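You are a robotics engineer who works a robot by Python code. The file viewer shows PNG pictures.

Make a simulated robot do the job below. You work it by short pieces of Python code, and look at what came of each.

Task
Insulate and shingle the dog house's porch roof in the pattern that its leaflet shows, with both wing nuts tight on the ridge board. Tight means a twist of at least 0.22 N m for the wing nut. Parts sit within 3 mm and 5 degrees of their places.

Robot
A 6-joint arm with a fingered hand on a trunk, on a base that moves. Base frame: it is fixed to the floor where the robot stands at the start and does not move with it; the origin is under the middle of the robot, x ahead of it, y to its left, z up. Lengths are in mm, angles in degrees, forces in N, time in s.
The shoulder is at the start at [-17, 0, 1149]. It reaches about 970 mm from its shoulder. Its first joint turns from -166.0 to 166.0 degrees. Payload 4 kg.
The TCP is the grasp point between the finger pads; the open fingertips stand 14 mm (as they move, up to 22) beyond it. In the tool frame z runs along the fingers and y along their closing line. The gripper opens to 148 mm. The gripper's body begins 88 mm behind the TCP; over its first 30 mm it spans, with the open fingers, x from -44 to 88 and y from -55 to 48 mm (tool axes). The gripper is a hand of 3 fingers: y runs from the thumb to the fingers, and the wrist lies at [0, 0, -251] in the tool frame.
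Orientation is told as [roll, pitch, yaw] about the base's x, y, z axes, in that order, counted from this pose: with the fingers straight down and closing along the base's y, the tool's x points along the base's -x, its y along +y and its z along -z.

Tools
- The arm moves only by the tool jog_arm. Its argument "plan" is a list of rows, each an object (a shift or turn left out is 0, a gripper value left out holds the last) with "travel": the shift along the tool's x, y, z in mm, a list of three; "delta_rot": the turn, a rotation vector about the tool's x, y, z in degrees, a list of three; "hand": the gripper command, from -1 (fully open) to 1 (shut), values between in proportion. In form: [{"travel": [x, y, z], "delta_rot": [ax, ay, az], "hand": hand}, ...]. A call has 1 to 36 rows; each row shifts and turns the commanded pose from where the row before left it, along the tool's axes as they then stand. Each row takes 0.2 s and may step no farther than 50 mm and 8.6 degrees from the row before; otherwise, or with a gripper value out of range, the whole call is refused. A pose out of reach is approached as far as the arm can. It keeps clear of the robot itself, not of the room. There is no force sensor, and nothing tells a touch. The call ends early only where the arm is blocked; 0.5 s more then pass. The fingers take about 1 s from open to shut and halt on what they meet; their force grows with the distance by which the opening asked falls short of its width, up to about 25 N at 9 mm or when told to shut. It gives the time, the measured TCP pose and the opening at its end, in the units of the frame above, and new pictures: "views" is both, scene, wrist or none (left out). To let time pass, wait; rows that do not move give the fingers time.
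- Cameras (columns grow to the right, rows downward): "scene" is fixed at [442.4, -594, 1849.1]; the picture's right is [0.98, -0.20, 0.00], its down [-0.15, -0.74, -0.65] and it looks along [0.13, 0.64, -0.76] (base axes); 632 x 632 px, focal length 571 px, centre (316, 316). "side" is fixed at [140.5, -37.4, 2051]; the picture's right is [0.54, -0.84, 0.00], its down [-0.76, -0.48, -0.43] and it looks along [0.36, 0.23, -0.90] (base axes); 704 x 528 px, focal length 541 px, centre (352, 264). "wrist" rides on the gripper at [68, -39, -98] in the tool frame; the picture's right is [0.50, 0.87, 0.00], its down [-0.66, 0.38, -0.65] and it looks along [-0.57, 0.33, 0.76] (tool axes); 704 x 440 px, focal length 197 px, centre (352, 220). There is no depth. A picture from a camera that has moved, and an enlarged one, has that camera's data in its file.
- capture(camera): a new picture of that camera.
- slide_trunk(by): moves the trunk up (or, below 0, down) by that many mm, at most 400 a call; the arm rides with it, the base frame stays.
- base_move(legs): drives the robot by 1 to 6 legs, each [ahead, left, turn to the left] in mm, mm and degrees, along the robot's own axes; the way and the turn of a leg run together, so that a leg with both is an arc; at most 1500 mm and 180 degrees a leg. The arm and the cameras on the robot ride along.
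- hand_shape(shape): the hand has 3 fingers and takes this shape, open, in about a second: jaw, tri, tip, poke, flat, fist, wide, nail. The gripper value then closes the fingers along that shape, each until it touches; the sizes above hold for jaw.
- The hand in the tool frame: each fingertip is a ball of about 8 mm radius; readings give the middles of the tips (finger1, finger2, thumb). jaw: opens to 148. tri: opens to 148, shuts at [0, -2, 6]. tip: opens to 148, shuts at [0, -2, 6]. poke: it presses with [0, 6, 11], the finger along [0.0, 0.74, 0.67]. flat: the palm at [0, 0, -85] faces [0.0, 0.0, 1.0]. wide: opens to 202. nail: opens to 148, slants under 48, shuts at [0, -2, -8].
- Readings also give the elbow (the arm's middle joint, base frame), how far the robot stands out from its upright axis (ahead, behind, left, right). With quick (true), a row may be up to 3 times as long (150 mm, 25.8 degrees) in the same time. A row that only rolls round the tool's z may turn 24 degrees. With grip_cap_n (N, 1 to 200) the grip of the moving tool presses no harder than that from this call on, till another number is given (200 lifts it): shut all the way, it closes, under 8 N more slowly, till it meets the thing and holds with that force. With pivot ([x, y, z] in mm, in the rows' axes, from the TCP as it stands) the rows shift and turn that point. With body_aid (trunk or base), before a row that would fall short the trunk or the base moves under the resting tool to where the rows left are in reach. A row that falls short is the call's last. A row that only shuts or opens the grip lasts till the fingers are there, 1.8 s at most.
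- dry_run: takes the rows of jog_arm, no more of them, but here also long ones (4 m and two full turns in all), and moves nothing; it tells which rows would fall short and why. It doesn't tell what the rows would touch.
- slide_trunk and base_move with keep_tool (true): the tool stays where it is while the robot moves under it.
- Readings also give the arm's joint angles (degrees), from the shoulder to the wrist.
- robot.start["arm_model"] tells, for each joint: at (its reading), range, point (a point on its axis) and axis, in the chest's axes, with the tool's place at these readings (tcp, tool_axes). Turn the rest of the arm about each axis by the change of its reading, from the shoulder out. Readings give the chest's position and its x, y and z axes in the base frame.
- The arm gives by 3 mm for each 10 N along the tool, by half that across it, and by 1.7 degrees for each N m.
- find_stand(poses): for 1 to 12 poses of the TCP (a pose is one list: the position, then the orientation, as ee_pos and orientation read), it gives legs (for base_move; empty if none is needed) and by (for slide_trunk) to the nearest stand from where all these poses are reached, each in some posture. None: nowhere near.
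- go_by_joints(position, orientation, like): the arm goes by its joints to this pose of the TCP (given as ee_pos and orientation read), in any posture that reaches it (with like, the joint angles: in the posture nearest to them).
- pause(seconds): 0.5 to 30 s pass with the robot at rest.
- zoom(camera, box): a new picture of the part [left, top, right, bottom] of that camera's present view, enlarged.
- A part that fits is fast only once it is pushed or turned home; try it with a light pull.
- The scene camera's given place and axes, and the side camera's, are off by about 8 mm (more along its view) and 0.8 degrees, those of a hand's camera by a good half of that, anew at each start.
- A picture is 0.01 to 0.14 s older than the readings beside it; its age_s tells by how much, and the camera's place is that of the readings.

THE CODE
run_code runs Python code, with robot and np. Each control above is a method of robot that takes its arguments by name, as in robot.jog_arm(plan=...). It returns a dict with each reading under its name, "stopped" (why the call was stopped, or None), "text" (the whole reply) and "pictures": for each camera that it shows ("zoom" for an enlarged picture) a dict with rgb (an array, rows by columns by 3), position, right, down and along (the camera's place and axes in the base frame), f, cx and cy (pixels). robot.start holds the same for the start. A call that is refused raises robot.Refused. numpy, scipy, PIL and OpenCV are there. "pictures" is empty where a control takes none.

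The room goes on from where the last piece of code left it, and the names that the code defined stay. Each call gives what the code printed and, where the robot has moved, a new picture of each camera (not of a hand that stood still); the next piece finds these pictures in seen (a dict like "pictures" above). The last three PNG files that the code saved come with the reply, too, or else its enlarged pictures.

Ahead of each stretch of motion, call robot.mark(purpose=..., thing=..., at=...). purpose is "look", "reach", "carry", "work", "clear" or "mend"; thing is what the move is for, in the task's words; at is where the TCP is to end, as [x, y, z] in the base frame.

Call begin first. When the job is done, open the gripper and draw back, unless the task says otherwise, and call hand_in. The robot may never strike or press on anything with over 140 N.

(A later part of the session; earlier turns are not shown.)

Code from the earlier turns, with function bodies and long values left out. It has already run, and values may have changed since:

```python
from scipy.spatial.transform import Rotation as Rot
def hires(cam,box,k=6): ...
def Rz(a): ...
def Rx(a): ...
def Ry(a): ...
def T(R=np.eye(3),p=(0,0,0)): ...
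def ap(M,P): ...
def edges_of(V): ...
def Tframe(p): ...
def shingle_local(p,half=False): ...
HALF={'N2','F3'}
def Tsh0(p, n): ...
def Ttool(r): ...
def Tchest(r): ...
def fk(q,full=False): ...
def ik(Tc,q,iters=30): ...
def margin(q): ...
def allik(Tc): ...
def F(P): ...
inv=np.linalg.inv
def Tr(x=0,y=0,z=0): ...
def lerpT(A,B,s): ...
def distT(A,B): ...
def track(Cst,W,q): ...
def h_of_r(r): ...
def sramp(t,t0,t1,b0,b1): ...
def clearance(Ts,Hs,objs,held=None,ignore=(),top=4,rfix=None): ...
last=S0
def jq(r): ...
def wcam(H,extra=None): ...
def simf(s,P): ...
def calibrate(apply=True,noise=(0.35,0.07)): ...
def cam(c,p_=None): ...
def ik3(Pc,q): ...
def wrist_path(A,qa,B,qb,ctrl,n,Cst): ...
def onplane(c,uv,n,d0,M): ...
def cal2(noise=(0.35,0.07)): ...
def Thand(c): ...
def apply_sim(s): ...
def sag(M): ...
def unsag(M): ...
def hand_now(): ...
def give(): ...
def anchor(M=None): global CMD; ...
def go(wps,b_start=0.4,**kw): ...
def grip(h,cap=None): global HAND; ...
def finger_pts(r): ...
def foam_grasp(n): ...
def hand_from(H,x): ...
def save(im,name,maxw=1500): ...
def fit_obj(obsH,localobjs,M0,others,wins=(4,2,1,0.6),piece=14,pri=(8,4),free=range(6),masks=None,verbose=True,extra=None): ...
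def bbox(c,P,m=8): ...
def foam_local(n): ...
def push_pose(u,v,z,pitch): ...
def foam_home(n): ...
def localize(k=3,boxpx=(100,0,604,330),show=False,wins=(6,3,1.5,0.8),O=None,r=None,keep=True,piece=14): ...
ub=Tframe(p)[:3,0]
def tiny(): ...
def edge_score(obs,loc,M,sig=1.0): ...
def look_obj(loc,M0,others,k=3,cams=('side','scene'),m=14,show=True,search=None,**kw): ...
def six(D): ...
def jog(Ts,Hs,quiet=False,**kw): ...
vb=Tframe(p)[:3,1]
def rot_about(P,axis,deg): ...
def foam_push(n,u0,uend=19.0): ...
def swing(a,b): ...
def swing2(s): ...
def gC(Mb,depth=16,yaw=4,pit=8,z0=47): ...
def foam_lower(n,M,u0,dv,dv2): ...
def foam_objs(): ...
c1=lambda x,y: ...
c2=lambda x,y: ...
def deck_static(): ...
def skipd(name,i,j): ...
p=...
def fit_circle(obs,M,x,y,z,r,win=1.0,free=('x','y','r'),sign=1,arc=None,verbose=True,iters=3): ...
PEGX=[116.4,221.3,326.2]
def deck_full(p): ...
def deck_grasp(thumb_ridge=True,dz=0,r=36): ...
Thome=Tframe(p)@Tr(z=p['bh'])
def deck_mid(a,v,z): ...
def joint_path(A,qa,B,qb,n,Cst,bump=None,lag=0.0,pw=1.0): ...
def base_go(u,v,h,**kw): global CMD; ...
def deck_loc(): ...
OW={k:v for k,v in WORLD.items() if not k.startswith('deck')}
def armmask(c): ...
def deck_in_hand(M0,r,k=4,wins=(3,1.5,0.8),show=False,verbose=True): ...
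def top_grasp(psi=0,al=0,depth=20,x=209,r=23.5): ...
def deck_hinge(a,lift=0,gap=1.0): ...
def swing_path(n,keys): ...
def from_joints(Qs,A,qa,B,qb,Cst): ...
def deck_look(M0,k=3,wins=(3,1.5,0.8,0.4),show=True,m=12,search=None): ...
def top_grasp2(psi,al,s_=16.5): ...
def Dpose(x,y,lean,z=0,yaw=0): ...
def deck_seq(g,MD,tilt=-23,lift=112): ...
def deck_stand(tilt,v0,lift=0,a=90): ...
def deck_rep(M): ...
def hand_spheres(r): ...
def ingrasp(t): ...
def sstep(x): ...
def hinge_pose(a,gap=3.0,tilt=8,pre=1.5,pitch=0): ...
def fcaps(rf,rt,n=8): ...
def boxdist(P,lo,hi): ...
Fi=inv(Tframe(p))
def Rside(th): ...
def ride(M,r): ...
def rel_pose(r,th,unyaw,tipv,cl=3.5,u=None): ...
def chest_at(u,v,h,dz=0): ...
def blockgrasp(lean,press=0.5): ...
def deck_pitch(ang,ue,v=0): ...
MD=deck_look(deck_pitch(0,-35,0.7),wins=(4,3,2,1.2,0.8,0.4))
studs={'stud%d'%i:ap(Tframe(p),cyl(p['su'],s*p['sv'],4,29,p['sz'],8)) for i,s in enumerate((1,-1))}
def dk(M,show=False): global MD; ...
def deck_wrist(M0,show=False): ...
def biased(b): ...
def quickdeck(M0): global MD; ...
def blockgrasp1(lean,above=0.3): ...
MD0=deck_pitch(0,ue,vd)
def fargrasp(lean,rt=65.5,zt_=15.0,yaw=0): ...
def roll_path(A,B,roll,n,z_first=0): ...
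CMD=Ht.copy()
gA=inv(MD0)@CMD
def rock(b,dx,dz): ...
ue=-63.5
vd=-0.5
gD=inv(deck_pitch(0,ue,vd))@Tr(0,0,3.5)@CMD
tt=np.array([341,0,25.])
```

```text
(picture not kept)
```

```python
gD=inv(deck_pitch(2.99,-67.9,-0.25))@CMD
Dv=deck_pitch(9.3,4.9+0.8,0.0)
ok=go([dict(T=deck_pitch(10.4,-48,0.0)@gD,v=70,b=0.4),dict(T=deck_pitch(9.9,-20,0.0)@gD,v=65,b=0.3),dict(T=Dv@gD,v=55,b=0.3)],b_start=0.4)
Dw=deck_wrist(Dv);dk(Dv,show=True)
print('holes',[F(ap(MD,np.array([376.6,s*120,0]))).round(1).tolist() for s in (1,-1)])
```

```text
t 183.4 stopped None | pos [716.4, 211.1, 947.2] [-0.8, 0.2, 112.4] F [344.71   1.57 118.81] | w 44.8 tips [[4.7, 4.0, 5.9], [-4.5, 4.1, 5.8], [0.0, -59.7, 6.3]] | q [  -2.2   58.8   51.9   -0.6   64.7 -167.9]
   err(tool) [-2.08 -1.94  1.76] [-0.01  0.2   0.03]
   chain err (base) [ 0.64  1.04 -0.15] [-0.22 -0.02  0.09]
   wrist: tips in deck [[341.9, -4.8, 26.3], [341.8, 4.4, 26.4], [404.8, 0.1, 16.5]] lean 8.50 gap 47.8
   fit [ 0.19  1.35 -3.31 -0.11 -0.35 -0.12] sd [0.08 0.1  0.47 0.05 0.06 0.02] med 0.050 [189, 367]
   tips in deck [[343.0, -4.4, 28.6], [342.9, 4.8, 28.7], [405.9, 0.5, 18.4]]
   corners (F): eave-R,ridge-R,eave-L,ridge-L [[6.0, -179.5, 26.5], [400.0, -180.3, 93.5], [6.9, 182.2, 26.0], [400.9, 181.3, 93.0]]
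   a -0.09  pitch 9.65  yaw -0.13
holes [[378.0, 120.5, 89.2], [377.4, -119.5, 89.6]]
at 183 s; pictures: scene, wrist, side, a.png
```

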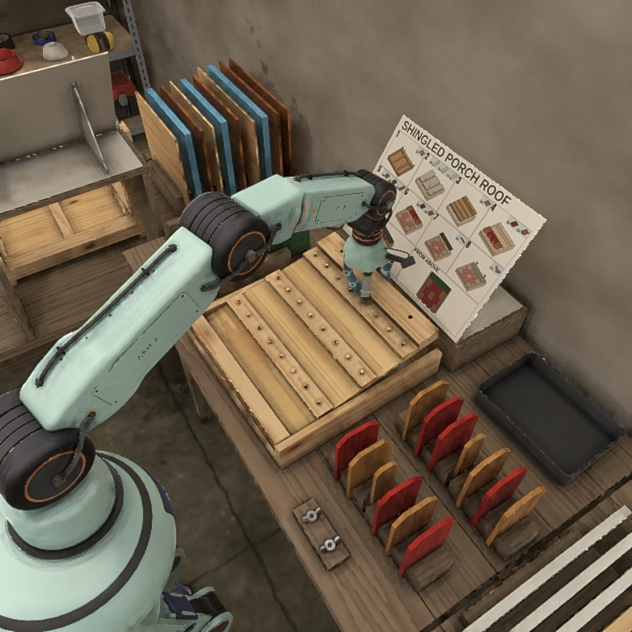

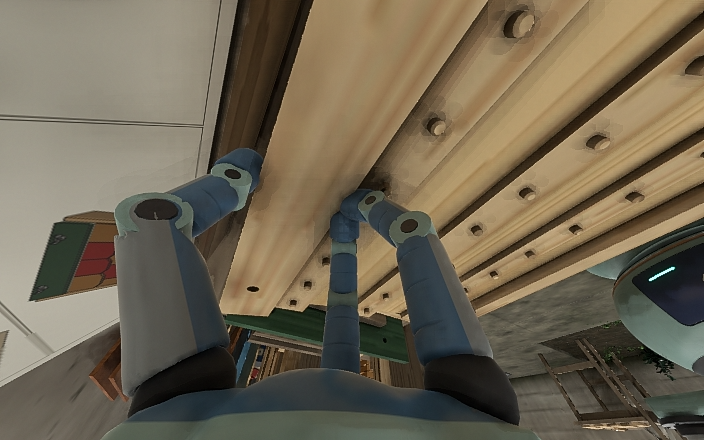

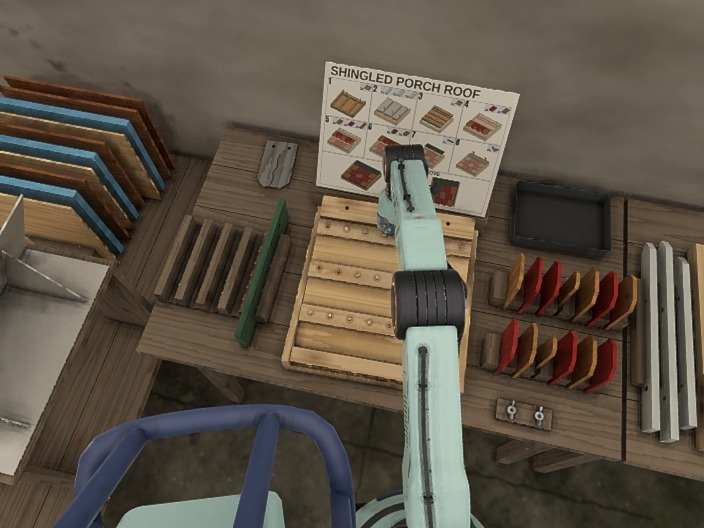

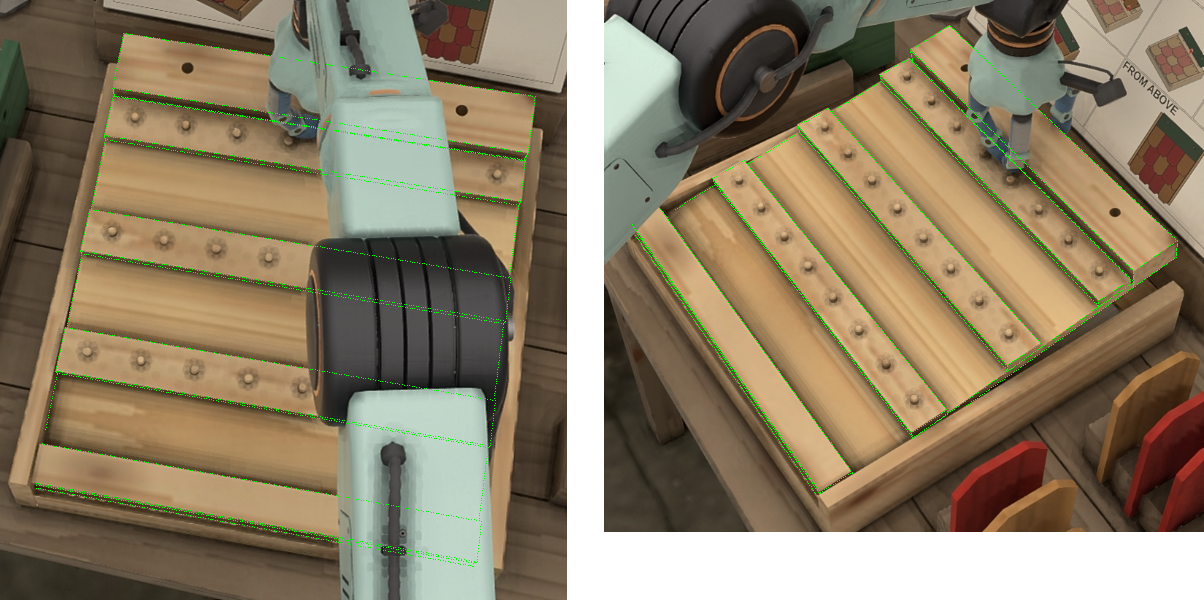

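```python
def deck_fine(M0,k=4):
    loc=deck_loc();P=np.vstack([ap(M0,V) for V in loc.values()]);obs=[(hires(c,bbox(cam(c),P,10),k=k),cam(c)) for c in ('side','scene')]
    ex=lambda M:np.array([F(ap(M,np.array([0,s*180.,0])))[2]-p['bh'] for s in (1,-1)])*20
    M=fit_obj(obs,loc,M0,OW,wins=(1.2,0.8,0.4),masks=[armmask(c) for H,c in obs],extra=ex);deck_rep(M)
    for s in (1,-1):
        o=obs[:1] if s==1 else obs
        q=fit_circle(o,M,376.6,s*120,p['drh'],5,free=('x','y','r'))
        print('   hole bottom',F(ap(M,np.array([q['x'],q['y'],0]))).round(2),'by edges',F(ap(M,np.array([376.6,s*120,0]))).round(2))
    tiny();return M
MD=deck_fine(deck_pitch(9.3,5.7,0))
```

```text
fit [-0.39  0.8   0.06 -0.01  0.04 -0.1 ] sd [0.02 0.06 0.04 0.01 0.02 0.01] med 0.041 [215, 398]
   corners (F): eave-R,ridge-R,eave-L,ridge-L [[5.0, -180.0, 29.5], [399.4, -180.7, 93.8], [5.6, 181.6, 29.5], [400.1, 180.9, 93.8]]
   a 0.00  pitch 9.26  yaw -0.10
   circle {'x': 376.7, 'y': 119.89, 'z': 28.23, 'r': 5.02} med 0.029
   hole bottom [377.3  120.04  90.11] by edges [377.21 120.15  90.1 ]
   circle {'x': 376.68, 'y': -119.91, 'z': 28.23, 'r': 5.03} med 0.030
   hole bottom [ 376.87 -119.76   90.1 ] by edges [ 376.79 -119.85   90.09]
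at 183 s; pictures: a.png
```

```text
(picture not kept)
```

```python
gD=inv(deck_pitch(9.26,5.3,0.1))@CMD
def thread(a):
    t=np.radians(a);zb=p['bh']+376.6*np.sin(t);d=np.clip(85-zb,0,28)
    return deck_pitch(a,376.7+d*np.tan(t)/2-376.6*np.cos(t)-0.3*(a<9),0.0)
W=[thread(a)@gD for a in (9.0,8.5,7.9,7.2,6.3,5.3,4.2,3.1,2.1,1.2,0.5,0.0)]+[Tr(0,0,-2)@thread(0)@gD]
ok=jog(W,[1]*len(W))
Dw=deck_wrist(Thome);MD=deck_fine(Thome)
```

```text
t 186.2 stopped None | pos [720.4, 210.7, 891.5] [8.3, 0.0, 112.5] F [348.25  -0.33  63.11] | w 44.8 tips [[5.5, 2.8, 5.8], [-5.4, 2.9, 6.0], [0.0, -59.7, 6.3]] | q [  -1.4   80.    17.4    1.5   86.8 -169.2]
   err(tool) [-0.29 -0.98 -0.2 ] [ 0.15  0.01 -0.07]
   chain err (base) [ 0.39 -1.02  1.63] [ 0.02 -0.09  0.19]
   wrist: tips in deck [[342.7, -5.3, 26.3], [342.6, 5.6, 26.1], [404.5, 0.4, 16.8]] lean 8.34 gap 46.6
   fit [ 0.72 -0.01 -0.01 -0.    0.02 -0.17] sd [0.03 0.08 0.04 0.01 0.02 0.01] med 0.051 [242, 222]
   corners (F): eave-R,ridge-R,eave-L,ridge-L [[0.2, -180.8, 29.5], [399.8, -182.0, 29.3], [1.3, 180.8, 29.5], [400.9, 179.6, 29.3]]
   a -0.00  pitch -0.02  yaw -0.17
   circle {'x': 376.79, 'y': 120.75, 'z': 28.23, 'r': 5.62} med 0.026
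   hole bottom [377.87 119.59  29.35] by edges [377.68 118.85  29.35]
   circle {'x': 376.63, 'y': -119.47, 'z': 28.23, 'r': 5.38} med 0.043
   hole bottom [ 376.98 -120.62   29.36] by edges [ 376.95 -121.15   29.36]
at 186 s; pictures: scene, wrist, side, a.png
```

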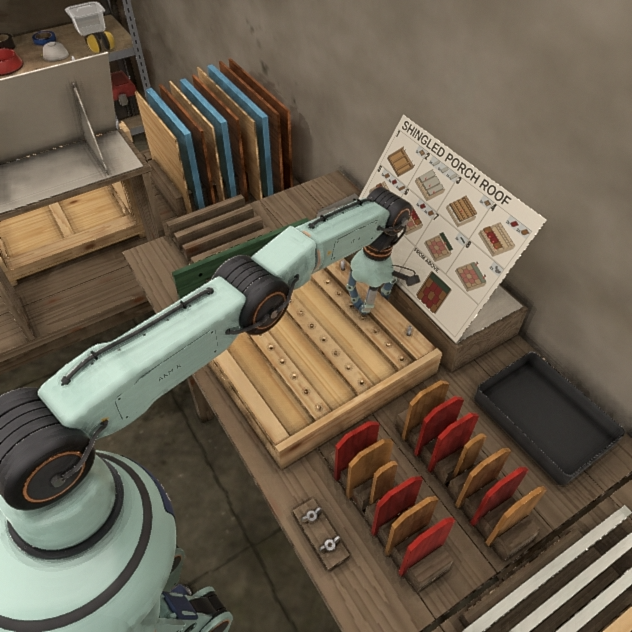

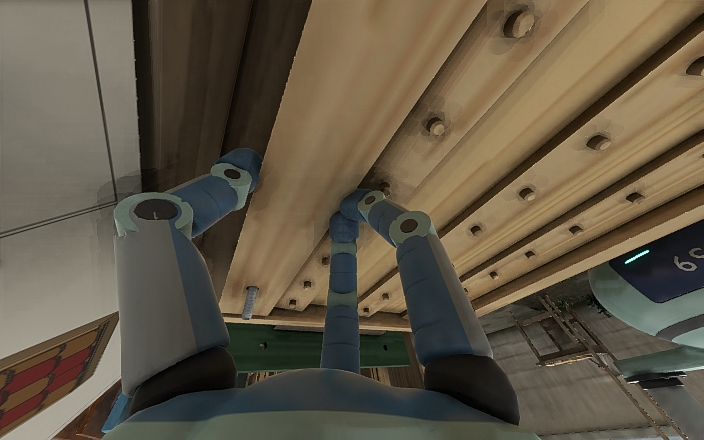

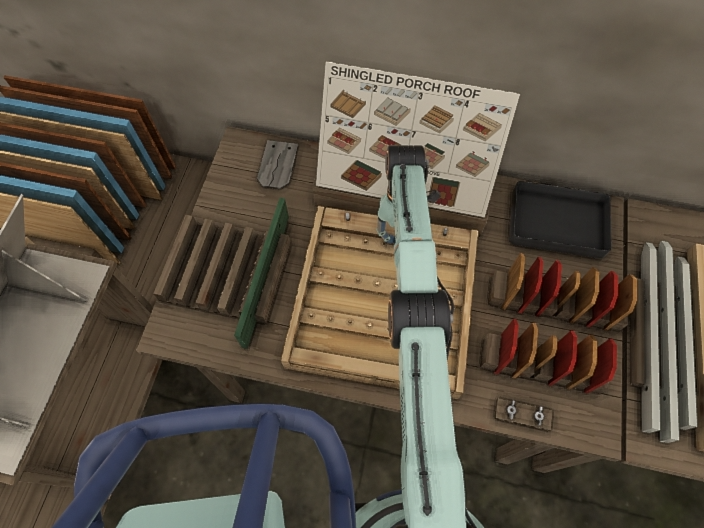

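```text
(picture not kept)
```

```python
for n in ('N0','N2','N5','F0','F6'):
    M=Fi@Tsh0(p,n);print(n,M[:3,3].round(1),M[:3,0].round(2),M[:3,2].round(2))
```

```text
N0 [ 113.9 -276.5    0. ] [ 0.  0. -1.] [-0.04 -1.    0.  ]
N2 [ 110.6 -356.4    0. ] [ 0.  0. -1.] [-0.04 -1.    0.  ]
N5 [ 105.3 -476.2    0. ] [ 0.  0. -1.] [-0.04 -1.    0.  ]
F0 [ 273.8 -283.4    0. ] [ 0.  0. -1.] [-0.04 -1.    0.  ]
F6 [ 263.4 -523.     0. ] [ 0.  0. -1.] [-0.04 -1.    0.  ]
at 186 s; pictures: none, as the robot has not moved
```

```python
MDK=Thome@Tr(0.6,-0.1,0)@T(Rz(-0.12))
SLOPE=np.degrees(np.arctan((p['dbh0']-p['dbh1'])/p['dbw']));print(SLOPE)
def sh_stand(n,side=1): return Tsh0(p,n)@(Tr(0,0,p['st'])@T(Rx(180)) if side>0 else np.eye(4))
def sh_home(i,v): return MDK@Tr(PEGX[i],v,(p['dbh0']+p['dbh1'])/2-0.05)@T(Ry(SLOPE))@Tr(17.5,0,0)
def sh_tilt(i,v,t,dz=0): return Tr(0,0,dz)@sh_home(i,v)@T(Ry(t))
Rg0=np.array([[0,0,1],[-1,0,0],[0,-1,0.]])
def sh_grasp(al,psi,depth=15,r=16.5): return Tr(-p['sL']+depth,0,p['st']/2)@T(Rz(-psi)@Ry(al)@Rg0)@Tr(0,r/4,-6)
PLACES=[(0,135),(0,-135),(1,157.5),(1,-157.5),(2,135),(2,-135)]
def stand_eval(u,v,h,al,psi,side,verbose=False):
    Cst=chest_at(u,v,h);Ci=inv(Cst);g=sh_grasp(al,psi*side);Qp=[];Ql=[]
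    q=np.array([0,50,70,0,60,-90*side*1.])
    for n in ('N0','N5','F6','F0'):
        for dz in (0,50):
            q,okk=ik(Ci@Tr(0,0,dz)@sh_stand(n,side)@g,q)
            if not okk:return None
            Qp.append(q)
    M=sh_tilt(1,0,10)@g;S=[s for s in allik(Ci@M)];q0=min(S,key=lambda s:np.abs(s-Qp[0]).sum())
    for i,vv in PLACES:
        for back in (0,40):
            q,okk=ik(Ci@Tr(*(-back*ub))@sh_tilt(i,vv,10)@g,q0)
            if not okk:return None
            Ql.append(q)
    Qp=np.array(Qp);Ql=np.array(Ql)
    if verbose:print(Qp.round(0),Ql.round(0),sep='\n')
    m=min(min(margin(q) for q in np.vstack([Qp,Ql])),Qp[:,2].min()-22,np.abs(Ql[:,4]).min()-10)
    return m,np.abs(Ql.mean(0)-Qp.mean(0))
out=[]
for side in (1,-1):
  for u in (-340,-390,-440):
    for v in (-250,-330,-410,-490):
      for psi in (0,12,24):
        e=stand_eval(u,v,15,15,psi,side)
        if e: out.append((e[0],side,u,v,psi,*e[1]))
out.sort(reverse=True);print(np.array(out[:16]).round(0))
```

```text
4.620609971509442
[[  19.   -1. -340. -490.    0.   62.   28.    9.  116.   10.   61.]
 [  14.   -1. -390. -490.   12.   53.   24.    3.  141.   13.   75.]
 [  12.   -1. -340. -490.   12.   58.   28.    8.  143.   21.   83.]
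 [  10.   -1. -390. -410.    0.   60.   14.   20.  129.    2.   76.]
 [   7.   -1. -340. -410.    0.   66.   20.   12.  128.    7.   84.]
 [   3.   -1. -390. -410.   12.   56.   18.   14.  157.   13.   98.]
 [   3.   -1. -440. -410.   12.   51.   13.   21.  155.    2.   89.]
 [  -0.   -1. -340. -410.   12.   62.   23.    8.  158.   22.  106.]
 [  -1.   -1. -390. -330.    0.   62.    7.   39.  141.    4.   94.]
 [  -5.   -1. -340. -330.    0.   68.   14.   30.  139.    6.  102.]
 [  -5.   -1. -340. -490.   24.   52.   30.   10.   14.   70.   54.]
 [  -8.   -1. -390. -330.   12.   57.   13.   30.  171.   14.  115.]
 [  -8.   -1. -390. -490.   24.   48.   26.    6.  182.   26.  109.]
 [ -10.   -1. -440. -330.   12.   51.    7.   38.  171.    2.  106.]
 [ -10.   -1. -440. -250.   24.   43.    7.   40.   44.   98.   35.]
 [ -11.   -1. -340. -330.   12.   63.   19.   24.  171.   24.  124.]]
at 186 s; pictures: none, as the robot has not moved
```

```python
for (u,v) in ((-350,-420),(-400,-330)):
  Ci=inv(chest_at(u,v,15));print('stand',u,v)
  for side in (1,-1):
    for psi in (0,15):
        g=sh_grasp(15,psi*side);print(' side',side,'psi',psi)
        for nm,M in (('N0',sh_stand('N0',side)@g),('F6',sh_stand('F6',side)@g),('r1R',sh_tilt(0,-135,10)@g),('r1L',sh_tilt(0,135,10)@g),('r3R',sh_tilt(2,-135,10)@g),('r3L',sh_tilt(2,135,10)@g)):
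            print('   ',nm,[s.round(0).astype(int).tolist() for s in allik(Ci@M) if abs(s[0])<100])
```

```text
stand -350 -420
 side 1 psi 0
    N0 [[-8, 33, 102, 161, -50, -51], [-8, 33, 102, -19, 50, 129]]
    F6 [[19, 47, 73, 163, -56, -82], [19, 47, 73, -17, 56, 98]]
    r1R [[-49, 47, 136, -118, 65, 4], [-49, 47, 136, 62, -65, -176]]
    r1L [[-61, 61, 84, 94, -61, 142], [-61, 61, 84, -86, 61, -38]]
    r3R [[-24, 50, 112, -133, 51, -13], [-24, 50, 112, 47, -51, 167]]
    r3L [[-43, 71, 58, 93, -49, 121], [-43, 71, 58, -87, 49, -59]]
 side 1 psi 15
    N0 [[-12, 28, 114, 141, -35, -26], [-12, 28, 114, -39, 35, 154]]
    F6 [[19, 39, 91, 155, -33, -70], [19, 39, 91, -25, 33, 110]]
    r1R [[-52, 48, 125, 86, -64, 171], [-52, 48, 125, -94, 64, -9]]
    r1L [[-61, 69, 64, 111, -74, 129], [-61, 69, 64, -69, 74, -51]]
    r3R [[-29, 54, 102, 74, -54, 151], [-29, 53, 102, -106, 54, -29]]
    r3L []
 side -1 psi 0
    N0 [[6, 29, 110, -154, -37, 81], [6, 29, 110, 26, 37, -99]]
    F6 [[30, 50, 68, -161, -63, 68], [30, 50, 68, 19, 63, -112]]
    r1R [[-49, 47, 136, -118, 65, 4], [-49, 47, 136, 62, -65, -176]]
    r1L [[-61, 61, 84, 94, -61, 142], [-61, 61, 84, -86, 61, -38]]
    r3R [[-24, 50, 112, -133, 51, -13], [-24, 50, 112, 47, -51, 167]]
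    r3L [[-43, 71, 58, 93, -49, 121], [-43, 71, 58, -87, 49, -59]]
 side -1 psi 15
    N0 [[4, 23, 123, -136, -16, 60], [4, 23, 123, 45, 16, -120]]
    F6 [[32, 42, 87, -149, -42, 51], [32, 42, 87, 31, 42, -129]]
    r1R [[-41, 48, 144, -143, 74, 12], [-41, 48, 144, 37, -74, -168]]
    r1L [[-58, 56, 98, -109, 53, -23], [-58, 56, 98, 71, -53, 157]]
    r3R [[-17, 49, 118, 18, -52, 180], [-17, 49, 118, -162, 52, 0]]
    r3L [[-39, 64, 74, -115, 37, -38], [-39, 64, 75, 65, -37, 142]]
stand -400 -330
 side 1 psi 0
    N0 [[3, 35, 97, 161, -49, -62], [3, 35, 97, -19, 49, 118]]
    F6 [[26, 59, 50, 166, -66, -93], [26, 59, 50, -14, 66, 87]]
    r1R [[-31, 46, 143, -137, 71, 9], [-31, 47, 143, 43, -71, -171]]
    r1L [[-53, 55, 101, 81, -57, 154], [-53, 55, 101, -99, 57, -26]]
    r3R [[-11, 49, 113, -149, 49, -9], [-11, 49, 113, 31, -49, 171]]
    r3L [[-34, 64, 73, 79, -44, 133], [-34, 64, 73, -101, 44, -47]]
 side 1 psi 15
    N0 [[1, 29, 111, 142, -32, -40], [1, 29, 111, -38, 32, 140]]
    F6 [[27, 48, 74, 163, -39, -86], [27, 48, 74, -17, 39, 94]]
    r1R [[-38, 47, 134, -112, 65, -1], [-38, 47, 134, 68, -65, 179]]
    r1L [[-54, 60, 86, 101, -66, 140], [-54, 60, 86, -79, 66, -40]]
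    r3R [[-18, 52, 105, -120, 51, -24], [-18, 52, 105, 60, -51, 156]]
    r3L [[-37, 73, 53, 101, -58, 116], [-37, 73, 53, -79, 58, -64]]
 side -1 psi 0
    N0 [[16, 33, 101, -157, -44, 74], [16, 33, 101, 23, 44, -106]]
    F6 [[36, 69, 30, -163, -83, 68], [36, 69, 30, 17, 83, -112]]
    r1R [[-31, 46, 143, -137, 71, 9], [-31, 47, 143, 43, -71, -171]]
    r1L [[-53, 55, 101, 81, -57, 154], [-53, 55, 101, -99, 57, -26]]
    r3R [[-11, 49, 113, -149, 49, -9], [-11, 49, 113, 31, -49, 171]]
    r3L [[-34, 64, 73, 79, -44, 133], [-34, 64, 73, -101, 44, -47]]
 side -1 psi 15
    N0 [[16, 27, 115, -139, -24, 53], [16, 27, 115, 41, 24, -127]]
    F6 [[38, 54, 63, -153, -55, 53], [38, 54, 63, 27, 55, -127]]
    r1R [[-19, 48, 149, 16, -81, -171], [-19, 48, 149, -164, 81, 9]]
    r1L [[-49, 51, 112, -125, 54, -11], [-49, 51, 112, 55, -54, 169]]
    r3R [[-3, 49, 117, 2, -50, -176], [-3, 49, 117, -178, 50, 4]]
    r3L [[-30, 60, 85, -133, 36, -24], [-30, 60, 85, 47, -36, 156]]
at 186 s; pictures: none, as the robot has not moved
```

```python
def stand_eval(u,v,h,al,psi,side=1,verbose=False):
    Cst=chest_at(u,v,h);Ci=inv(Cst);g=sh_grasp(al,psi*side);Qp=[];Ql=[]
    for n in ('N0','N5','F6','F0'):
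        for dz in (0,50):
            q,okk=ik(Ci@Tr(0,0,dz)@sh_stand(n,side)@g,[0,40,90,-20*side,50,110*side])
            if not okk:return None
            Qp.append(q)
    for i,vv in PLACES:
        for back in (0,35):
            q,okk=ik(Ci@Tr(*(-back*ub))@sh_tilt(i,vv,10)@g,[-40,55,100,-105,55,-25])
            if not okk:return None
            Ql.append(q)
    Qp=np.array(Qp);Ql=np.array(Ql)
    if verbose:print(Qp.round(0),Ql.round(0),sep='\n')
    A=np.vstack([Qp,Ql]);m=min(min(margin(q) for q in A),A[:,2].min()-22,np.abs(A[:,4]).min()-10)
    return m,np.abs(Ql.mean(0)-Qp.mean(0)),A[:,2].min(),A[:,2].max()
out=[]
for u in (-325,-360,-395,-430):
    for v in (-300,-360,-420,-480):
      for psi in (0,6,12):
        e=stand_eval(u,v,10,15,psi)
        if e: out.append((e[0],u,v,psi,*e[1],e[2],e[3]))
out.sort(reverse=True);print(np.array(out[:20]).round(0).astype(int))
```

```text
[[  16 -325 -480    0   50   25    1   79    3  153   38  129]
 [  14 -430 -360   12   48   18   10   76   12  147   36  133]
 [  14 -360 -420    6   51   23    2   76   11  149   45  133]
 [  12 -325 -420   12   54   32   15   59   27  162   41  130]
 [  12 -325 -420    6   54   26    2   73   16  148   54  135]
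 [  12 -395 -420    0   47   13   23   91    7  139   35  135]
 [  11 -395 -360   12   51   21    5   74   19  146   49  136]
 [  10 -430 -360    6   47   11   25   89    0  136   39  137]
 [  10 -395 -420    6   48   20    7   78    5  150   32  131]
 [  10 -360 -420    0   50   17   16   89    0  138   54  137]
 [   9 -360 -360   12   54   24    1   71   24  145   57  138]
 [   8 -325 -420    0   53   21   10   87    6  137   63  139]
 [   7 -395 -360    6   50   16   19   87    7  135   57  140]
 [   7 -325 -360   12   58   28    3   66   29  145   64  140]
 [   6 -430 -300   12   50   14   22   87   14  132   55  141]
 [   5 -360 -420   12   51   29   12   62   22  162   27  129]
 [   5 -360 -360    6   53   20   13   85   14  133   66  142]
 [   3 -395 -360    0   48   10   32  100    4  125   44  144]
 [   3 -395 -300   12   53   17   17   84   20  131   68  144]
 [   3 -430 -300    6   48    8   36  100    2  122   42  144]]
at 186 s; pictures: none, as the robot has not moved
```

```python
STAND=(-347,-450,40);AL=5.0;ROPEN=22.5;TILT=13.0
JOB=[('F0',0,135),('N0',0,45),('F1',0,-45),('N1',0,-135),('N2',1,157.5),('N3',1,90),('N4',1,0),('F2',1,-90),('F3',1,-157.5),('F4',2,135),('N5',2,45),('F5',2,-45),('F6',2,-135)]
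gS=sh_grasp(AL,0,depth=15)
PLACED={}
def sh_loc(n): return shingle_local(p,n in HALF)
LEAF=ap(Tframe(p),np.array([[u_+v_*0.041,v_,z_] for v_ in (-225,215) for u_,z_ in ((436,-8),(436,86),(590,347),(600,347),(600,-8))]))
def world(k,placed=None):
    """the room while shingle number k is in the hand"""
    gone={j[0] for j in JOB[:k+1]};O={a:b for a,b in OW.items() if a not in gone and not a.startswith(('foam','raf','_floor'))}
    O.update({a:ap(MDK,V) for a,V in deck_loc().items()})
    for n,i,v in JOB[:k]: O['on'+n]=ap(PLACED.get(n,sh_home(i,v)),sh_loc(n))
    return O
def cworld(k):
    O=world(k);O.update(studs);O['leaf']=LEAF;return O
def jpath(Cst,A,qa,h0,wps,b_start=0.3,guess=None):
    """blended straight pieces in joint space through the given poses; wps: T,t,b,h,(q: first guess)"""
    Ci=inv(Cst);q0,_=ik(Ci@A,qa);q=q0;t=b_start/2;b0=b_start;segs=[];h=h0
    for wp in wps:
        q1,okk=ik(Ci@wp['T'],wp.get('q',q),60) if 'T' in wp else (q,True);assert okk
        h1=wp.get('h',h);b1=wp.get('b',0.3);dur=max(wp.get('t',0),(b0+b1)/2);segs.append((t,t+dur,b0,b1,q1-q,h1-h));t+=dur;q=q1;h=h1;b0=b1
    tend=t+b0/2;n=int(np.ceil(tend/0.2-1e-6));Qs=[];Hs=[]
    for tt_ in np.arange(1,n+1)/n*tend:
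        S=[float(sramp(tt_,a,b,ba,bb)) for a,b,ba,bb,dq,dh in segs]
        Qs.append(q0+sum(s*g[4] for s,g in zip(S,segs)));Hs.append(float(np.clip(h0+sum(s*g[5] for s,g in zip(S,segs)),-1,1)))
    Ts=[Cst@fk(q_) for q_ in Qs];Ts[-1]=[w['T'] for w in wps if 'T' in w][-1]
    return Ts,Hs,np.array(Qs)
QPICK=np.array([20,40,90,-10,50,110.]);QPLACE=np.array([-15,55,100,-100,60,-25.])
def held_pts(n,g):
    V=sh_loc(n);P=[V[i]*(1-s)+V[j]*s for i,j in edges_of(V) for s in np.linspace(0,1,5)];return ap(inv(g),np.array(P))
def carry_wps(k,G,g,hover=14):
    n,i,v=JOB[k];Hh=sh_tilt(i,v,TILT,hover)@g;L=Tr(0,0,52)@G
    return [dict(T=L,t=0.5,b=0.3),dict(T=Tr(*(28*vb+[0,0,22]))@L,t=0.25,b=0.3),dict(T=Tr(0,0,42)@Hh,t=1.5,b=0.5,q=QPLACE),dict(T=Hh,t=0.4,b=0.3)]
def fine(Ts,Hs,A,m=3):
    W=[];Hh=[]
    for a,b,h in zip([A]+Ts[:-1],Ts,Hs): W+=[lerpT(a,b,(j+1)/m) for j in range(m)];Hh+=[h]*m
    return W,Hh
Cst=chest_at(*STAND)
for k,(n,i,v) in enumerate(JOB):
    G=sh_stand(n)@gS;Ts,Hs,Q=jpath(Cst,G,QPICK,1,carry_wps(k,G,gS))
    W,Hh=fine(Ts[2:],Hs[2:],Ts[1],2);st=np.array([distT(a,b) for a,b in zip([G]+Ts[:-1],Ts)])
    print(n,len(Ts),'margin %.0f'%min(margin(q) for q in Q),'j5min %.0f'%Q[:,4].min(),st.max(0).round(0),[(a[0][0],a[1],b[0],b[1]) for a,b in clearance(W,Hh,cworld(k),held=held_pts(n,gS),rfix=(10,20),top=4)])
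```

```text
F0 15 margin 42 j5min 64 [81. 35.] [('h', 'railR', -8.6, 9), ('h', 'deckS', -4.6, 14), ('h', 'deckB1', -4.4, 11), ('h', 'railL', 4.8, 25)]
N0 15 margin 44 j5min 44 [66. 35.] [('h', 'railR', -7.4, 15), ('h', 'N1', -2.2, 9), ('h', '_srN', -0.3, 9), ('h', 'deckB0', 1.4, 15)]
F1 15 margin 30 j5min 62 [64. 35.] [('h', '_srF', 5.3, 7), ('h', 'onN0', 6.1, 25), ('h', 'N1', 8.1, 9), ('h', 'deckB0', 14.0, 25)]
N1 15 margin 14 j5min 42 [54. 35.] [('h', 'N2', -3.7, 15), ('h', 'N3', -3.1, 12), ('h', 'N4', -1.0, 11), ('h', '_srN', 1.5, 8)]
N2 15 margin 38 j5min 41 [89. 37.] [('h', 'railR', -7.9, 13), ('h', 'deckS', -0.5, 13), ('h', 'deckB1', -0.2, 13), ('h', 'railL', 5.0, 25)]
N3 15 margin 36 j5min 39 [90. 36.] [('h', 'railR', -6.0, 15), ('h', 'onN2', 6.1, 25), ('h', '_srN', 8.0, 0), ('h', 'deckB1', 8.9, 16)]
N4 15 margin 34 j5min 38 [87. 35.] [('h', '_srN', 1.4, 10), ('h', 'F2', 4.7, 13), ('h', 'onN3', 6.1, 25), ('h', 'N5', 7.4, 9)]
F2 15 margin 30 j5min 60 [68. 35.] [('h', 'F3', -3.4, 13), ('h', 'F4', -1.0, 11), ('h', '_srF', 3.3, 9), ('h', 'onN4', 6.1, 25)]
F3 15 margin 20 j5min 58 [68. 35.] [('h', 'F4', -3.0, 13), ('h', 'F5', -2.6, 12), ('h', 'railR', 3.9, 25), ('h', 'onF2', 6.1, 25)]
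F4 15 margin 43 j5min 54 [100.  35.] [('h', 'deckR', -13.6, 15), ('h', 'railR', -6.0, 14), ('h', 'stud1', 3.1, 16), ('h', 'railL', 5.2, 25)]
N5 15 margin 34 j5min 38 [100.  36.] [('h', '_srF', 3.9, 12), ('h', 'deckR', 4.0, 25), ('h', 'onF4', 6.1, 25), ('h', '_srN', 8.1, 0)]
F5 15 margin 47 j5min 53 [90. 35.] [('h', 'F6', -3.8, 9), ('h', 'deckR', 4.0, 25), ('h', '_srF', 5.8, 9), ('h', 'onN5', 6.1, 25)]
F6 15 margin 34 j5min 56 [89. 35.] [('h', 'railR', 3.7, 25), ('h', 'deckR', 4.0, 25), ('h', 'onF5', 6.1, 25), ('h', '_srF', 8.1, 0)]
at 186 s; pictures: none, as the robot has not moved
```

```python
JOB=[('F0',0,135),('N0',0,45),('F1',0,-45),('N1',0,-135),('F2',1,90),('F3',1,157.5),('F4',1,0),('N2',1,-157.5),('N3',1,-90),('F5',2,45),('N4',2,135),('F6',2,-135),('N5',2,-45)]
Rfr=Tframe(p)[:3,:3]
def swing(A,B,g,up,t_lat,t_pit,t_rol,t_dn,tend,t_up=(0.15,0.65),yaw=0):
    """hand from A (shingle hanging) to B (shingle over the roof): ramps of lift, travel, pitch and roll; returns a function of time"""
    Sa=Rfr.T@(A@inv(g))[:3,:3];Sb=Rfr.T@(B@inv(g))[:3,:3]
    E=lambda pit,rol:Ry(pit)@Rx(rol)
    pb=4.6+TILT;Ea=Rot.from_matrix(Sa@E(90,-90).T).as_rotvec();Eb=Rot.from_matrix(Sb@E(pb,0).T).as_rotvec();d=B[:3,3]-A[:3,3]
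    def f(t):
        su=float(sramp(t,*t_up,0.3,0.3));sl=float(sramp(t,*t_lat,0.5,0.6));sp=float(sramp(t,*t_pit,0.45,0.45));sr=float(sramp(t,*t_rol,0.45,0.45));sd=float(sramp(t,*t_dn,0.5,0.3))
        R=Rz(yaw*np.sin(np.pi*sp))@Rot.from_rotvec(Ea*(1-sp)+Eb*sp).as_matrix()@E(90+(pb-90)*sp,-90*(1-sr))
        return T(Rfr@R@g[:3,:3],A[:3,3]+np.array([d[0]*sl,d[1]*sl,up*su+(d[2]-up)*sd]))
    return f
def carry_path(k,G,g,hover=14,up=74,dur=1.6):
    n,i,v=JOB[k];Hh=sh_tilt(i,v,TILT,hover)@g;t0=0.65;t1=t0+dur
    f=swing(G,Hh,g,up,(t0,t1),(t0,t1-0.1),(t0+0.1,t1),(t1-0.55,t1+0.4),t1+0.55);tend=t1+0.55;N=int(np.ceil(tend/0.2-1e-6))
    return [f(t) for t in np.arange(1,N+1)/N*tend]
print(np.round(Rfr.T@sh_stand('N0')[:3,:3],2),np.round(Ry(90)@Rx(-90),2))
for k,(n,i,v) in enumerate(JOB):
    G=sh_stand(n)@gS;Ts=carry_path(k,G,gS);Q=track(Cst,[G]+Ts,QPICK)
    W,Hh=fine(Ts[3:-1],[1]*99,Ts[2],2);st=np.array([distT(a,b) for a,b in zip([G]+Ts[:-1],Ts)])
    print(n,len(Ts),'margin %.0f'%min(margin(q) for q in Q),'j5min %.0f'%Q[:,4].min(),np.abs(np.diff(Q,axis=0)).max(0).round(0),st.max(0).round(0),[(a[1],b[0],b[1]) for a,b in clearance(W,Hh,cworld(k),held=held_pts(n,gS),rfix=(10,20),top=3)])
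print(Q.round(0))
```

```text
[[ 0.   -1.    0.04]
 [ 0.    0.04  1.  ]
 [-1.    0.    0.  ]] [[ 0. -1.  0.]
 [ 0.  0.  1.]
 [-1. -0.  0.]]
F0 14 margin -147 j5min 38 [ 9.  8. 12. 18. 12. 36.] [66. 15.] [('railR', 6.9, 3), ('railL', 8.2, 19), ('deckB1', 19.5, 3)]
N0 14 margin -162 j5min 34 [ 8.  9.  5. 19.  9. 36.] [48. 15.] [('railR', 6.9, 3), ('onF0', 13.9, 19), ('deckB0', 18.2, 3)]
F1 14 margin -176 j5min 28 [ 9.  8. 14. 26. 14. 44.] [53. 15.] [('railR', 13.3, 5), ('onN0', 13.9, 19), ('deckB0', 21.8, 19)]
N1 14 margin -189 j5min 27 [ 8.  9.  7. 27. 13. 45.] [34. 15.] [('railR', 7.5, 19), ('onF1', 13.9, 19), ('deckB0', 21.8, 19)]
F2 14 margin -149 j5min 32 [ 8.  8. 10. 21. 12. 38.] [64. 15.] [('railR', 10.5, 5), ('deckB1', 21.8, 19), ('deckS', 29.4, 19)]
F3 14 margin -136 j5min 33 [10. 10. 11. 20. 11. 38.] [76. 15.] [('railL', 8.4, 19), ('onF2', 13.9, 19), ('railR', 19.4, 5)]
F4 14 margin -164 j5min 24 [ 9.  8. 12. 28. 13. 46.] [63. 15.] [('onF2', 13.9, 19), ('railR', 21.6, 7), ('deckB1', 21.8, 19)]
N2 14 margin -185 j5min 22 [ 6.  8.  6. 31. 14. 47.] [33. 15.] [('railR', 7.3, 19), ('deckB1', 21.8, 19), ('deckS', 29.4, 19)]
N3 14 margin -177 j5min 23 [ 7.  9.  5. 29. 12. 47.] [44. 15.] [('onF4', 13.9, 19), ('onN2', 13.9, 19), ('deckB1', 21.8, 19)]
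F5 14 margin -148 j5min 25 [ 9.  8.  9. 27. 12. 44.] [70. 15.] [('deckR', 10.5, 19), ('railR', 21.6, 7), ('deckB2', 21.8, 19)]
N4 14 margin -128 j5min 29 [10. 11. 14. 20.  7. 37.] [76. 15.] [('railL', 8.6, 19), ('deckR', 10.5, 19), ('onF5', 13.9, 19)]
F6 14 margin -175 j5min 16 [ 7.  7. 11. 49. 14. 67.] [54. 15.] [('railR', 7.3, 19), ('deckR', 10.5, 19), ('deckB2', 21.8, 19)]
N5 14 margin -163 j5min 21 [ 8.  9.  7. 30. 10. 48.] [60. 15.] [('deckR', 10.5, 19), ('onF5', 13.9, 19), ('onF6', 13.9, 19)]
[[  41.   27.  113.   -4.   37.   94.]
 [  42.   26.  113.   -4.   38.   94.]
 [  42.   23.  112.   -4.   42.   93.]
 [  40.   20.  112.   -4.   44.   95.]
 [  36.   17.  114.   -5.   39.  106.]
 [  28.   16.  118.  -13.   30.  130.]
 [  20.   16.  120.  -31.   22.  167.]
 [  12.   18.  120.  -62.   21.  215.]
 [   5.   22.  119.  -88.   26.  259.]
 [  -1.   29.  116. -105.   35.  291.]
 [  -7.   38.  110. -113.   45.  314.]
 [  -9.   46.  103. -116.   51.  328.]
 [ -11.   52.   98. -116.   53.  333.]
 [ -11.   55.   96. -117.   54.  335.]
 [ -11.   56.   95. -117.   54.  335.]]
at 186 s; pictures: none, as the robot has not moved
```

```python
JOB=[('F6',0,135),('F5',0,45),('N5',0,-45),('F4',0,-135),('F3',1,157.5),('F2',1,90),('N4',1,0),('N3',1,-90),('N2',1,-157.5),('N1',2,135),('F1',2,45),('N0',2,-45),('F0',2,-135)]
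QPICK=np.array([30,40,90,10,50,-95.])
def sh_stand(n,side=-1): return Tsh0(p,n)
def swing(A,B,g,up,t_lat,t_pit,t_rol,t_dn,t_up,ub_=0):
    Sa=Rfr.T@(A@inv(g))[:3,:3];Sb=Rfr.T@(B@inv(g))[:3,:3]
    E=lambda pit,rol:Ry(pit)@Rx(rol)
    pb=4.6+TILT;Ea=Rot.from_matrix(Sa@E(90,90).T).as_rotvec();Eb=Rot.from_matrix(Sb@E(pb,0).T).as_rotvec();d=B[:3,3]-A[:3,3]
    def f(t):
        su=float(sramp(t,*t_up,0.4,0.35));sl=float(sramp(t,*t_lat,0.5,0.6));sp=float(sramp(t,*t_pit,0.45,0.45));sr=float(sramp(t,*t_rol,0.45,0.45));sd=float(sramp(t,*t_dn,0.45,0.45))
        R=Rot.from_rotvec(Ea*(1-sp)+Eb*sp).as_matrix()@E(90+(pb-90)*sp,90*(1-sr))
        return T(Rfr@R@g[:3,:3],A[:3,3]+np.array([d[0]*sl,d[1]*sl,up*su+(d[2]-up)*sd]))
    return f
def carry_path(k,G,g,hover=14,up=130,dl=0.3,dur=1.4,dd=0.75):
    n,i,v=JOB[k];Hh=sh_tilt(i,v,TILT,hover)@g;tu=0.2+up/200;tp=0.75;t0=tp+dl;t1=t0+dur
    f=swing(G,Hh,g,up,(t0,t1),(tp,tp+1.3),(tp+0.15,t1-0.05),(t1+0.3-dd,t1+0.3),(0.2,tu));tend=t1+0.53;N=int(np.ceil(tend/0.2-1e-6))
    return [f(t) for t in np.arange(1,N+1)/N*tend]
out=[]
for u in (-335,-360,-385,-410):
  for v in (-410,-450,-490,-530):
    Cst=chest_at(u,v,40);A=[]
    for k in (0,3,8,9,12):
        n=JOB[k][0];G=sh_stand(n)@gS;Ts=carry_path(k,G,gS);Q=track(Cst,[G]+Ts+[Tr(*(-35*ub+[0,0,-20]))@Ts[-1]],QPICK)
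        if Q is None:A=None;break
        A.append(Q)
    if A:
        d=max(np.abs(np.diff(Q,axis=0)).max() for Q in A);A=np.vstack(A);out.append((min(min(margin(q) for q in A),A[:,2].min()-22),u,v,A[:,2].min(),A[:,2].max(),A[:,3].min(),A[:,4].min(),d))
out.sort(reverse=True);print(np.array(out).round(0).astype(int))
```

```text
[[   6 -335 -490   28  139 -124   13   89]
 [   3 -335 -450   51  144 -131   10  119]
 [ -12 -360 -450   45  141 -130  -71   95]
 [ -21 -385 -450   37  138 -131  -71   90]
 [ -34 -410 -450   24  135 -132  -70   91]
 [ -42 -335 -410   65  149 -135  -73   97]
 [ -43 -360 -410   60  146 -137  -74  102]
 [ -45 -385 -410   52  143 -139  -73  104]
 [ -46 -410 -410   38  140 -141  -73  104]]
at 186 s; pictures: none, as the robot has not moved
```

```python
def jpath2(Cst,A,qa,h0,segs,tend=None):
    """overlapping ramps in joint space; segs: (dq, t0, t1, b0, b1)"""
    q0=qa;tend=max(s[2]+s[4]/2 for s in segs);n=int(np.ceil(tend/0.2-1e-6));tt_=np.arange(1,n+1)/n*tend
    Qs=np.array([q0+sum(float(sramp(t,a,b,ba,bb))*dq for dq,a,b,ba,bb in segs) for t in tt_]);return [Cst@fk(q) for q in Qs],Qs,tt_
def carry_path(Cst,k,G,g,hover=14,up=150,up2=70,dur=1.3):
    n,i,v=JOB[k];Hh=sh_tilt(i,v,TILT,hover)@g
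    wps=[dict(T=Tr(0,0,45)@G,t=0.35,b=0.25),dict(T=Tr(0,0,up)@G,t=(up-45)/300,b=0.5),dict(T=Tr(0,0,up2)@Hh,t=dur,b=0.5,q=QPLACE),dict(T=Hh,t=0.2+up2/300,b=0.35)]
    Ts,Hs,Q=jpath(Cst,G,QPICK,1,wps);return Ts,Q
STAND=(-345,-480,40);Cst=chest_at(*STAND)
def best_carry(Cst,k,G,g,verbose=True,need=10):
    n=JOB[k][0];O=cworld(k);hp=held_pts(n,g);res=[]
    for up,up2 in sorted(((a,b) for a in (75,100,125,150,175) for b in (35,70,105)),key=lambda x:x[0]+x[1]):
        try:Ts,Q=carry_path(Cst,k,G,g,up=up,up2=up2)
        except AssertionError:continue
        W,Hh=fine(Ts[3:-2],[1]*99,Ts[2],3);c=clearance(W,Hh,O,held=hp,rfix=(10,20),top=2);res.append((c[0][1][0],up,up2,Ts,Q,c))
        if c[0][1][0]>=need:break
    cl,up,up2,Ts,Q,c=max(res,key=lambda r:min(r[0],need));st=np.array([distT(a,b) for a,b in zip([G]+Ts[:-1],Ts)])
    if verbose:print(n,len(Ts),up,up2,'margin %.0f'%min(margin(q) for q in Q),'q3 %.0f'%Q[:,2].min(),'j5min %.0f'%Q[:,4].min(),np.abs(np.diff(Q,axis=0)).max(0).round(0),st.max(0).round(0),[(a[1],b[0],b[1]) for a,b in c])
    return Ts
for k,(n,i,v) in enumerate(JOB): Ts=best_carry(Cst,k,sh_stand(n)@gS,gS)
```

```text
F6 15 150 105 margin 42 q3 66 j5min 57 [13.  4.  4. 13.  6.  6.] [130.  20.] [('F4', -3.6, 7), ('F5', -3.3, 6)]
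F5 15 175 35 margin 39 q3 66 j5min 56 [12.  2.  4. 14.  7.  9.] [112.  20.] [('F0', -3.3, 18), ('F2', -3.3, 15)]
N5 14 150 70 margin 33 q3 107 j5min 38 [12.  4.  3. 16.  7. 11.] [106.  21.] [('N4', -3.0, 14), ('N3', -1.2, 15)]
F4 15 175 105 margin 18 q3 67 j5min 56 [11.  6. 10. 17.  7. 11.] [78. 22.] [('N4', 5.5, 10), ('F2', 19.2, 17)]
F3 14 150 70 margin 42 q3 46 j5min 57 [10.  5.  4. 14.  6.  3.] [119.  19.] [('F1', -3.5, 9), ('F2', -3.4, 8)]
F2 15 175 35 margin 39 q3 61 j5min 57 [ 9.  3.  5. 14.  7.  5.] [102.  18.] [('F1', -3.0, 13), ('F0', -1.8, 16)]
N4 15 175 35 margin 34 q3 93 j5min 38 [ 9.  6.  4. 16.  8.  8.] [109.  19.] [('F0', 0.8, 19), ('F1', 1.2, 19)]
N3 15 175 105 margin 33 q3 104 j5min 38 [ 8.  5.  4. 18.  8.  9.] [88. 20.] [('F1', 13.5, 18), ('F0', 17.1, 19)]
N2 15 125 105 margin 22 q3 106 j5min 38 [ 6.  6.  3. 19.  5.  9.] [71. 19.] [('F1', 10.5, 19), ('F0', 12.7, 22)]
N1 14 100 70 margin 30 q3 32 j5min 39 [ 7.  8. 10. 14.  4.  1.] [91. 18.] [('F0', 0.4, 8), ('N0', 4.9, 8)]
F1 15 175 105 margin 39 q3 57 j5min 53 [ 7.  4.  5. 15.  7.  3.] [86. 19.] [('F0', 9.9, 15), ('stud0', 35.7, 29)]
N0 15 175 105 margin 42 q3 90 j5min 40 [ 5.  5.  4. 17.  8.  5.] [72. 18.] [('F0', 8.9, 18), ('stud1', 34.7, 28)]
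F0 14 75 35 margin 38 q3 63 j5min 55 [ 5.  2.  7. 20.  3.  8.] [71. 20.] [('stud1', 12.8, 24), ('_srF', 14.4, 8)]
at 186 s; pictures: none, as the robot has not moved
```

```python
def hybrid(Cst,A,B,qA,qB,up,t_up,t_lat,t_rot,t_dn,bu=(0.4,0.35),bd=(0.45,0.4),pre=None):
    Ci=inv(Cst);q0,o1=ik(Ci@A,qA,60);q1,o2=ik(Ci@B,qB,60);assert o1 and o2;d=B[:3,3]-A[:3,3]
    def f(t):
        su=float(sramp(t,*t_up,*bu));sl=float(sramp(t,*t_lat,0.5,0.55));sr=float(sramp(t,*t_rot,0.45,0.5));sd=float(sramp(t,*t_dn,*bd))
        return T((Cst@fk(q0+(q1-q0)*sr))[:3,:3],A[:3,3]+np.array([d[0]*sl,d[1]*sl,up*su+(d[2]-up)*sd]))
    return f
def sample(f,tend):
    N=int(np.ceil(tend/0.2-1e-6));return [f(t) for t in np.arange(1,N+1)/N*tend]
def carry_path(Cst,k,G,g,hover=14,up=150,dl=0.2,dd=0.8):
    n,i,v=JOB[k];Hh=sh_tilt(i,v,TILT,hover)@g;tu=0.2+up/220;tp=0.72;t0=tp+dl;t1=t0+max(0.9,np.linalg.norm((Hh-G)[:2,3])/450,1.2-dl)
    f=hybrid(Cst,G,Hh,QPICK,QPLACE,up,(0.2,tu),(t0,t1),(tp,min(t1,tp+1.3)),(t1+0.35-dd,t1+0.35));Ts=sample(f,t1+0.55);Ts[-1]=Hh;return Ts
def best_carry(Cst,k,G,g,verbose=True,need=11,hover=14):
    n=JOB[k][0];O=cworld(k);hp=held_pts(n,g);res=[]
    for up,dl,dd in sorted(((a,b,c) for a in (80,105,130,155,180) for b in (0,0.2,0.4) for c in (0.9,0.65)),key=lambda x:x[0]+200*x[1]-30*x[2]):
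        Ts=carry_path(Cst,k,G,g,hover,up,dl,dd)
        W,Hh=fine(Ts[3:-2],[1]*99,Ts[2],3);c=clearance(W,Hh,O,held=hp,rfix=(10,20),top=2)
        if c[0][1][0]<5 and res:continue
        Q=track(Cst,[G]+Ts,QPICK)
        if Q is None:continue
        res.append((c[0][1][0],up,dl,dd,Ts,Q,c))
        if c[0][1][0]>=need:break
    cl,up,dl,dd,Ts,Q,c=max(res,key=lambda r:min(r[0],need));st=np.array([distT(a,b) for a,b in zip([G]+Ts[:-1],Ts)])
    if verbose:print(n,len(Ts),up,dl,dd,'margin %.0f'%min(margin(q) for q in Q),'q3 %.0f'%Q[:,2].min(),'j5min %.0f'%Q[:,4].min(),np.abs(np.diff(Q,axis=0)).max(0).round(0),st.max(0).round(0),[(a[1],b[0],b[1]) for a,b in c])
    return Ts,cl
import time;t_=time.time()
for k,(n,i,v) in enumerate(JOB): Ts,cl=best_carry(Cst,k,sh_stand(n)@gS,gS)
print(time.time()-t_)
```

```text
F6 16 180 0.2 0.9 margin 35 q3 64 j5min 56 [14. 11. 13. 17.  8. 14.] [95. 19.] [('F5', 19.4, 6), ('F4', 35.4, 7)]
F5 14 180 0.2 0.9 margin 31 q3 62 j5min 56 [14.  8. 11. 17. 10. 14.] [99. 21.] [('F4', 24.8, 5), ('F3', 35.3, 7)]
N5 13 180 0.2 0.9 margin 33 q3 96 j5min 37 [17.  7.  7. 19. 12. 17.] [94. 23.] [('N4', 17.5, 6), ('N0', 35.3, 15)]
F4 13 130 0 0.65 margin 18 q3 66 j5min 55 [13.  7. 16. 18.  9. 17.] [68. 23.] [('N4', 12.1, 7), ('F3', 12.5, 4)]
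F3 14 180 0.2 0.9 margin 37 q3 46 j5min 56 [12. 10. 12. 16.  7.  9.] [99. 18.] [('F2', 21.5, 5), ('F1', 36.1, 7)]
F2 13 155 0.2 0.9 margin 35 q3 58 j5min 56 [12.  6.  6. 16.  8.  9.] [96. 19.] [('F1', 11.0, 6), ('F0', 21.1, 8)]
N4 13 155 0.2 0.9 margin 33 q3 92 j5min 37 [14.  7.  6. 20.  9. 14.] [90. 21.] [('N3', 11.1, 7), ('N2', 22.0, 9)]
N3 13 130 0.2 0.9 margin 35 q3 93 j5min 37 [12.  5.  8. 22. 10. 17.] [67. 21.] [('N2', 13.5, 10), ('N1', 23.5, 12)]
N2 13 130 0 0.9 margin 24 q3 87 j5min 37 [10.  5. 13. 24. 12. 19.] [46. 22.] [('N1', 21.1, 6), ('F0', 25.2, 16)]
N1 14 130 0.4 0.9 margin 30 q3 32 j5min 38 [10. 12. 16. 17.  6.  6.] [92. 18.] [('N0', 14.8, 10), ('F0', 27.4, 10)]
F1 13 155 0.2 0.9 margin 35 q3 54 j5min 53 [10.  5.  6. 18.  8.  9.] [80. 19.] [('F0', 19.1, 7), ('deckR', 40.7, 23)]
N0 13 80 0 0.9 margin 42 q3 78 j5min 39 [ 8.  6.  8. 22.  7. 12.] [46. 19.] [('deckR', 25.6, 23), ('onF1', 28.9, 23)]
F0 13 80 0 0.9 margin 32 q3 50 j5min 55 [ 8.  4. 16. 23.  9. 13.] [35. 20.] [('stud1', 21.5, 21), ('railR', 23.0, 23)]
10.35845136642456
at 186 s; pictures: none, as the robot has not moved
```

```python
robot.mark(purpose='clear',thing='deck',at=[round(float(x)) for x in (Tr(0,0,60)@CMD)[:3,3]])
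gA=inv(Thome)@CMD;tt=np.array([405,0,17.]);rk=lambda b,dz:Thome@Tr(0,0,dz)@Tr(*tt)@T(Ry(b))@Tr(*(-tt))@gA
rel=[Tr(0,0,3)@CMD,Tr(*(-1*ub+[0,0,9]))@CMD,Tr(*(-2*ub+[0,0,17]))@CMD,Tr(*(-4*ub+[0,0,30]))@CMD]
G=sh_stand('F6')@gS;pre=Tr(0,0,85)@G
Cst=chest_at(*STAND);pre0=Tchest(last)@inv(Cst)@pre;print(F(pre0[:3,3]))
f=hybrid(Tchest(last),rel[-1],pre0,jq(last),QPICK,pre0[2,3]-rel[-1][2,3],(0,0.7),(0.45,1.55),(0.3,1.5),(1,1.5),bu=(0.01,0.4))
Ts=sample(f,1.85);Ts[-1]=pre0
Ts=rel+Ts;Hs=[1,1,h_of_r(45),h_of_r(66)]+[h_of_r(66)]*2+list(np.linspace(h_of_r(66),h_of_r(ROPEN),6)[1:]);Hs+=[Hs[-1]]*(len(Ts)-len(Hs))
Q=track(Tchest(last),Ts,jq(last));print(Q[[0,4,-1]].round(0),min(margin(q) for q in Q),np.array([distT(a,b) for a,b in zip([CMD]+Ts[:-1],Ts)]).max(0))
print(clearance(Ts[4:],Hs[4:],cworld(-1),top=3))
ok=jog(Ts,Hs,quick=True,grip_cap_n=1)
if ok:
    robot.mark(purpose='reach',thing='brown shingle',at=[round(float(x)) for x in G[:3,3]])
    base_go(*STAND)
    Ht=localize(O=world(-1),r=ROPEN,show=True,keep=False,boxpx=(60,0,644,330))
    for n,M in (('CMD',CMD),('read',Ttool(last)),('cam',hand_now()),('true',Ht)): print(n,F(M[:3,3]).round(1),np.degrees(Rot.from_matrix(M[:3,:3]@pre[:3,:3].T).as_rotvec()).round(2))
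```

```text
[ 183.75 -481.99  225.71]
[[  -1.   78.   21.    2.   85. -169.]
 [  -1.   70.   27.    2.   87. -168.]
 [  47.   41.   71.    9.   66.  -98.]] 2.7127568223843355 [85.5 19. ]
[(('hand', 'leaf'), (28.4, 0, 12)), (('hand', 'deckR'), (44.1, 0, 12)), (('hand', 'onF1'), (52.5, 0, 12))]
t 189.5 stopped None | pos [753.0, -295.7, 1058.8] [5.0, 0.0, -10.4] F [ 185.15 -480.85  230.41] | w 30.9 tips [[19.1, 11.1, 4.1], [-19.2, 11.5, 5.8], [-0.1, -23.9, 6.0]] | q [ 46.3  40.5  70.9   8.7  66.4 -97.3]
   err(tool) [-0.56  1.99 -1.55] [-0.02 -0.02  0.01]
   chain err (base) [1.64 0.22 3.57] [-0.02  0.03  0.11]
t 192.9 stopped None | pos [834.4, -281.6, 1059.3] [5.0, 0.0, 21.3] F [ 265.77 -498.88  230.91] | w 30.2 tips [[19.1, 11.1, 4.1], [-20.9, 10.1, 6.5], [-0.2, -21.8, 5.9]] | q [ 46.2  40.5  71.    8.6  66.4 -97.3]
   base at [-343.79 -469.89] 41.0685249306016 trunk [-316.0, 1.0]
   view [ 2.08  1.01  0.44  0.2  -0.09 -0.2 ] sd [0.17 0.18 0.2  0.04 0.03 0.03] med 0.207 435
CMD [ 265.2 -500.6  226.2] [-0.02  0.01  1.39]
read [ 265.8 -498.9  230.9] [-0.   -0.    1.37]
cam [ 264.8 -500.7  228.8] [0.08 0.01 1.37]
true [ 264.5 -498.7  229. ] [-0.2  -0.03  1.48]
at 193 s; pictures: scene, wrist, side, a.png
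```

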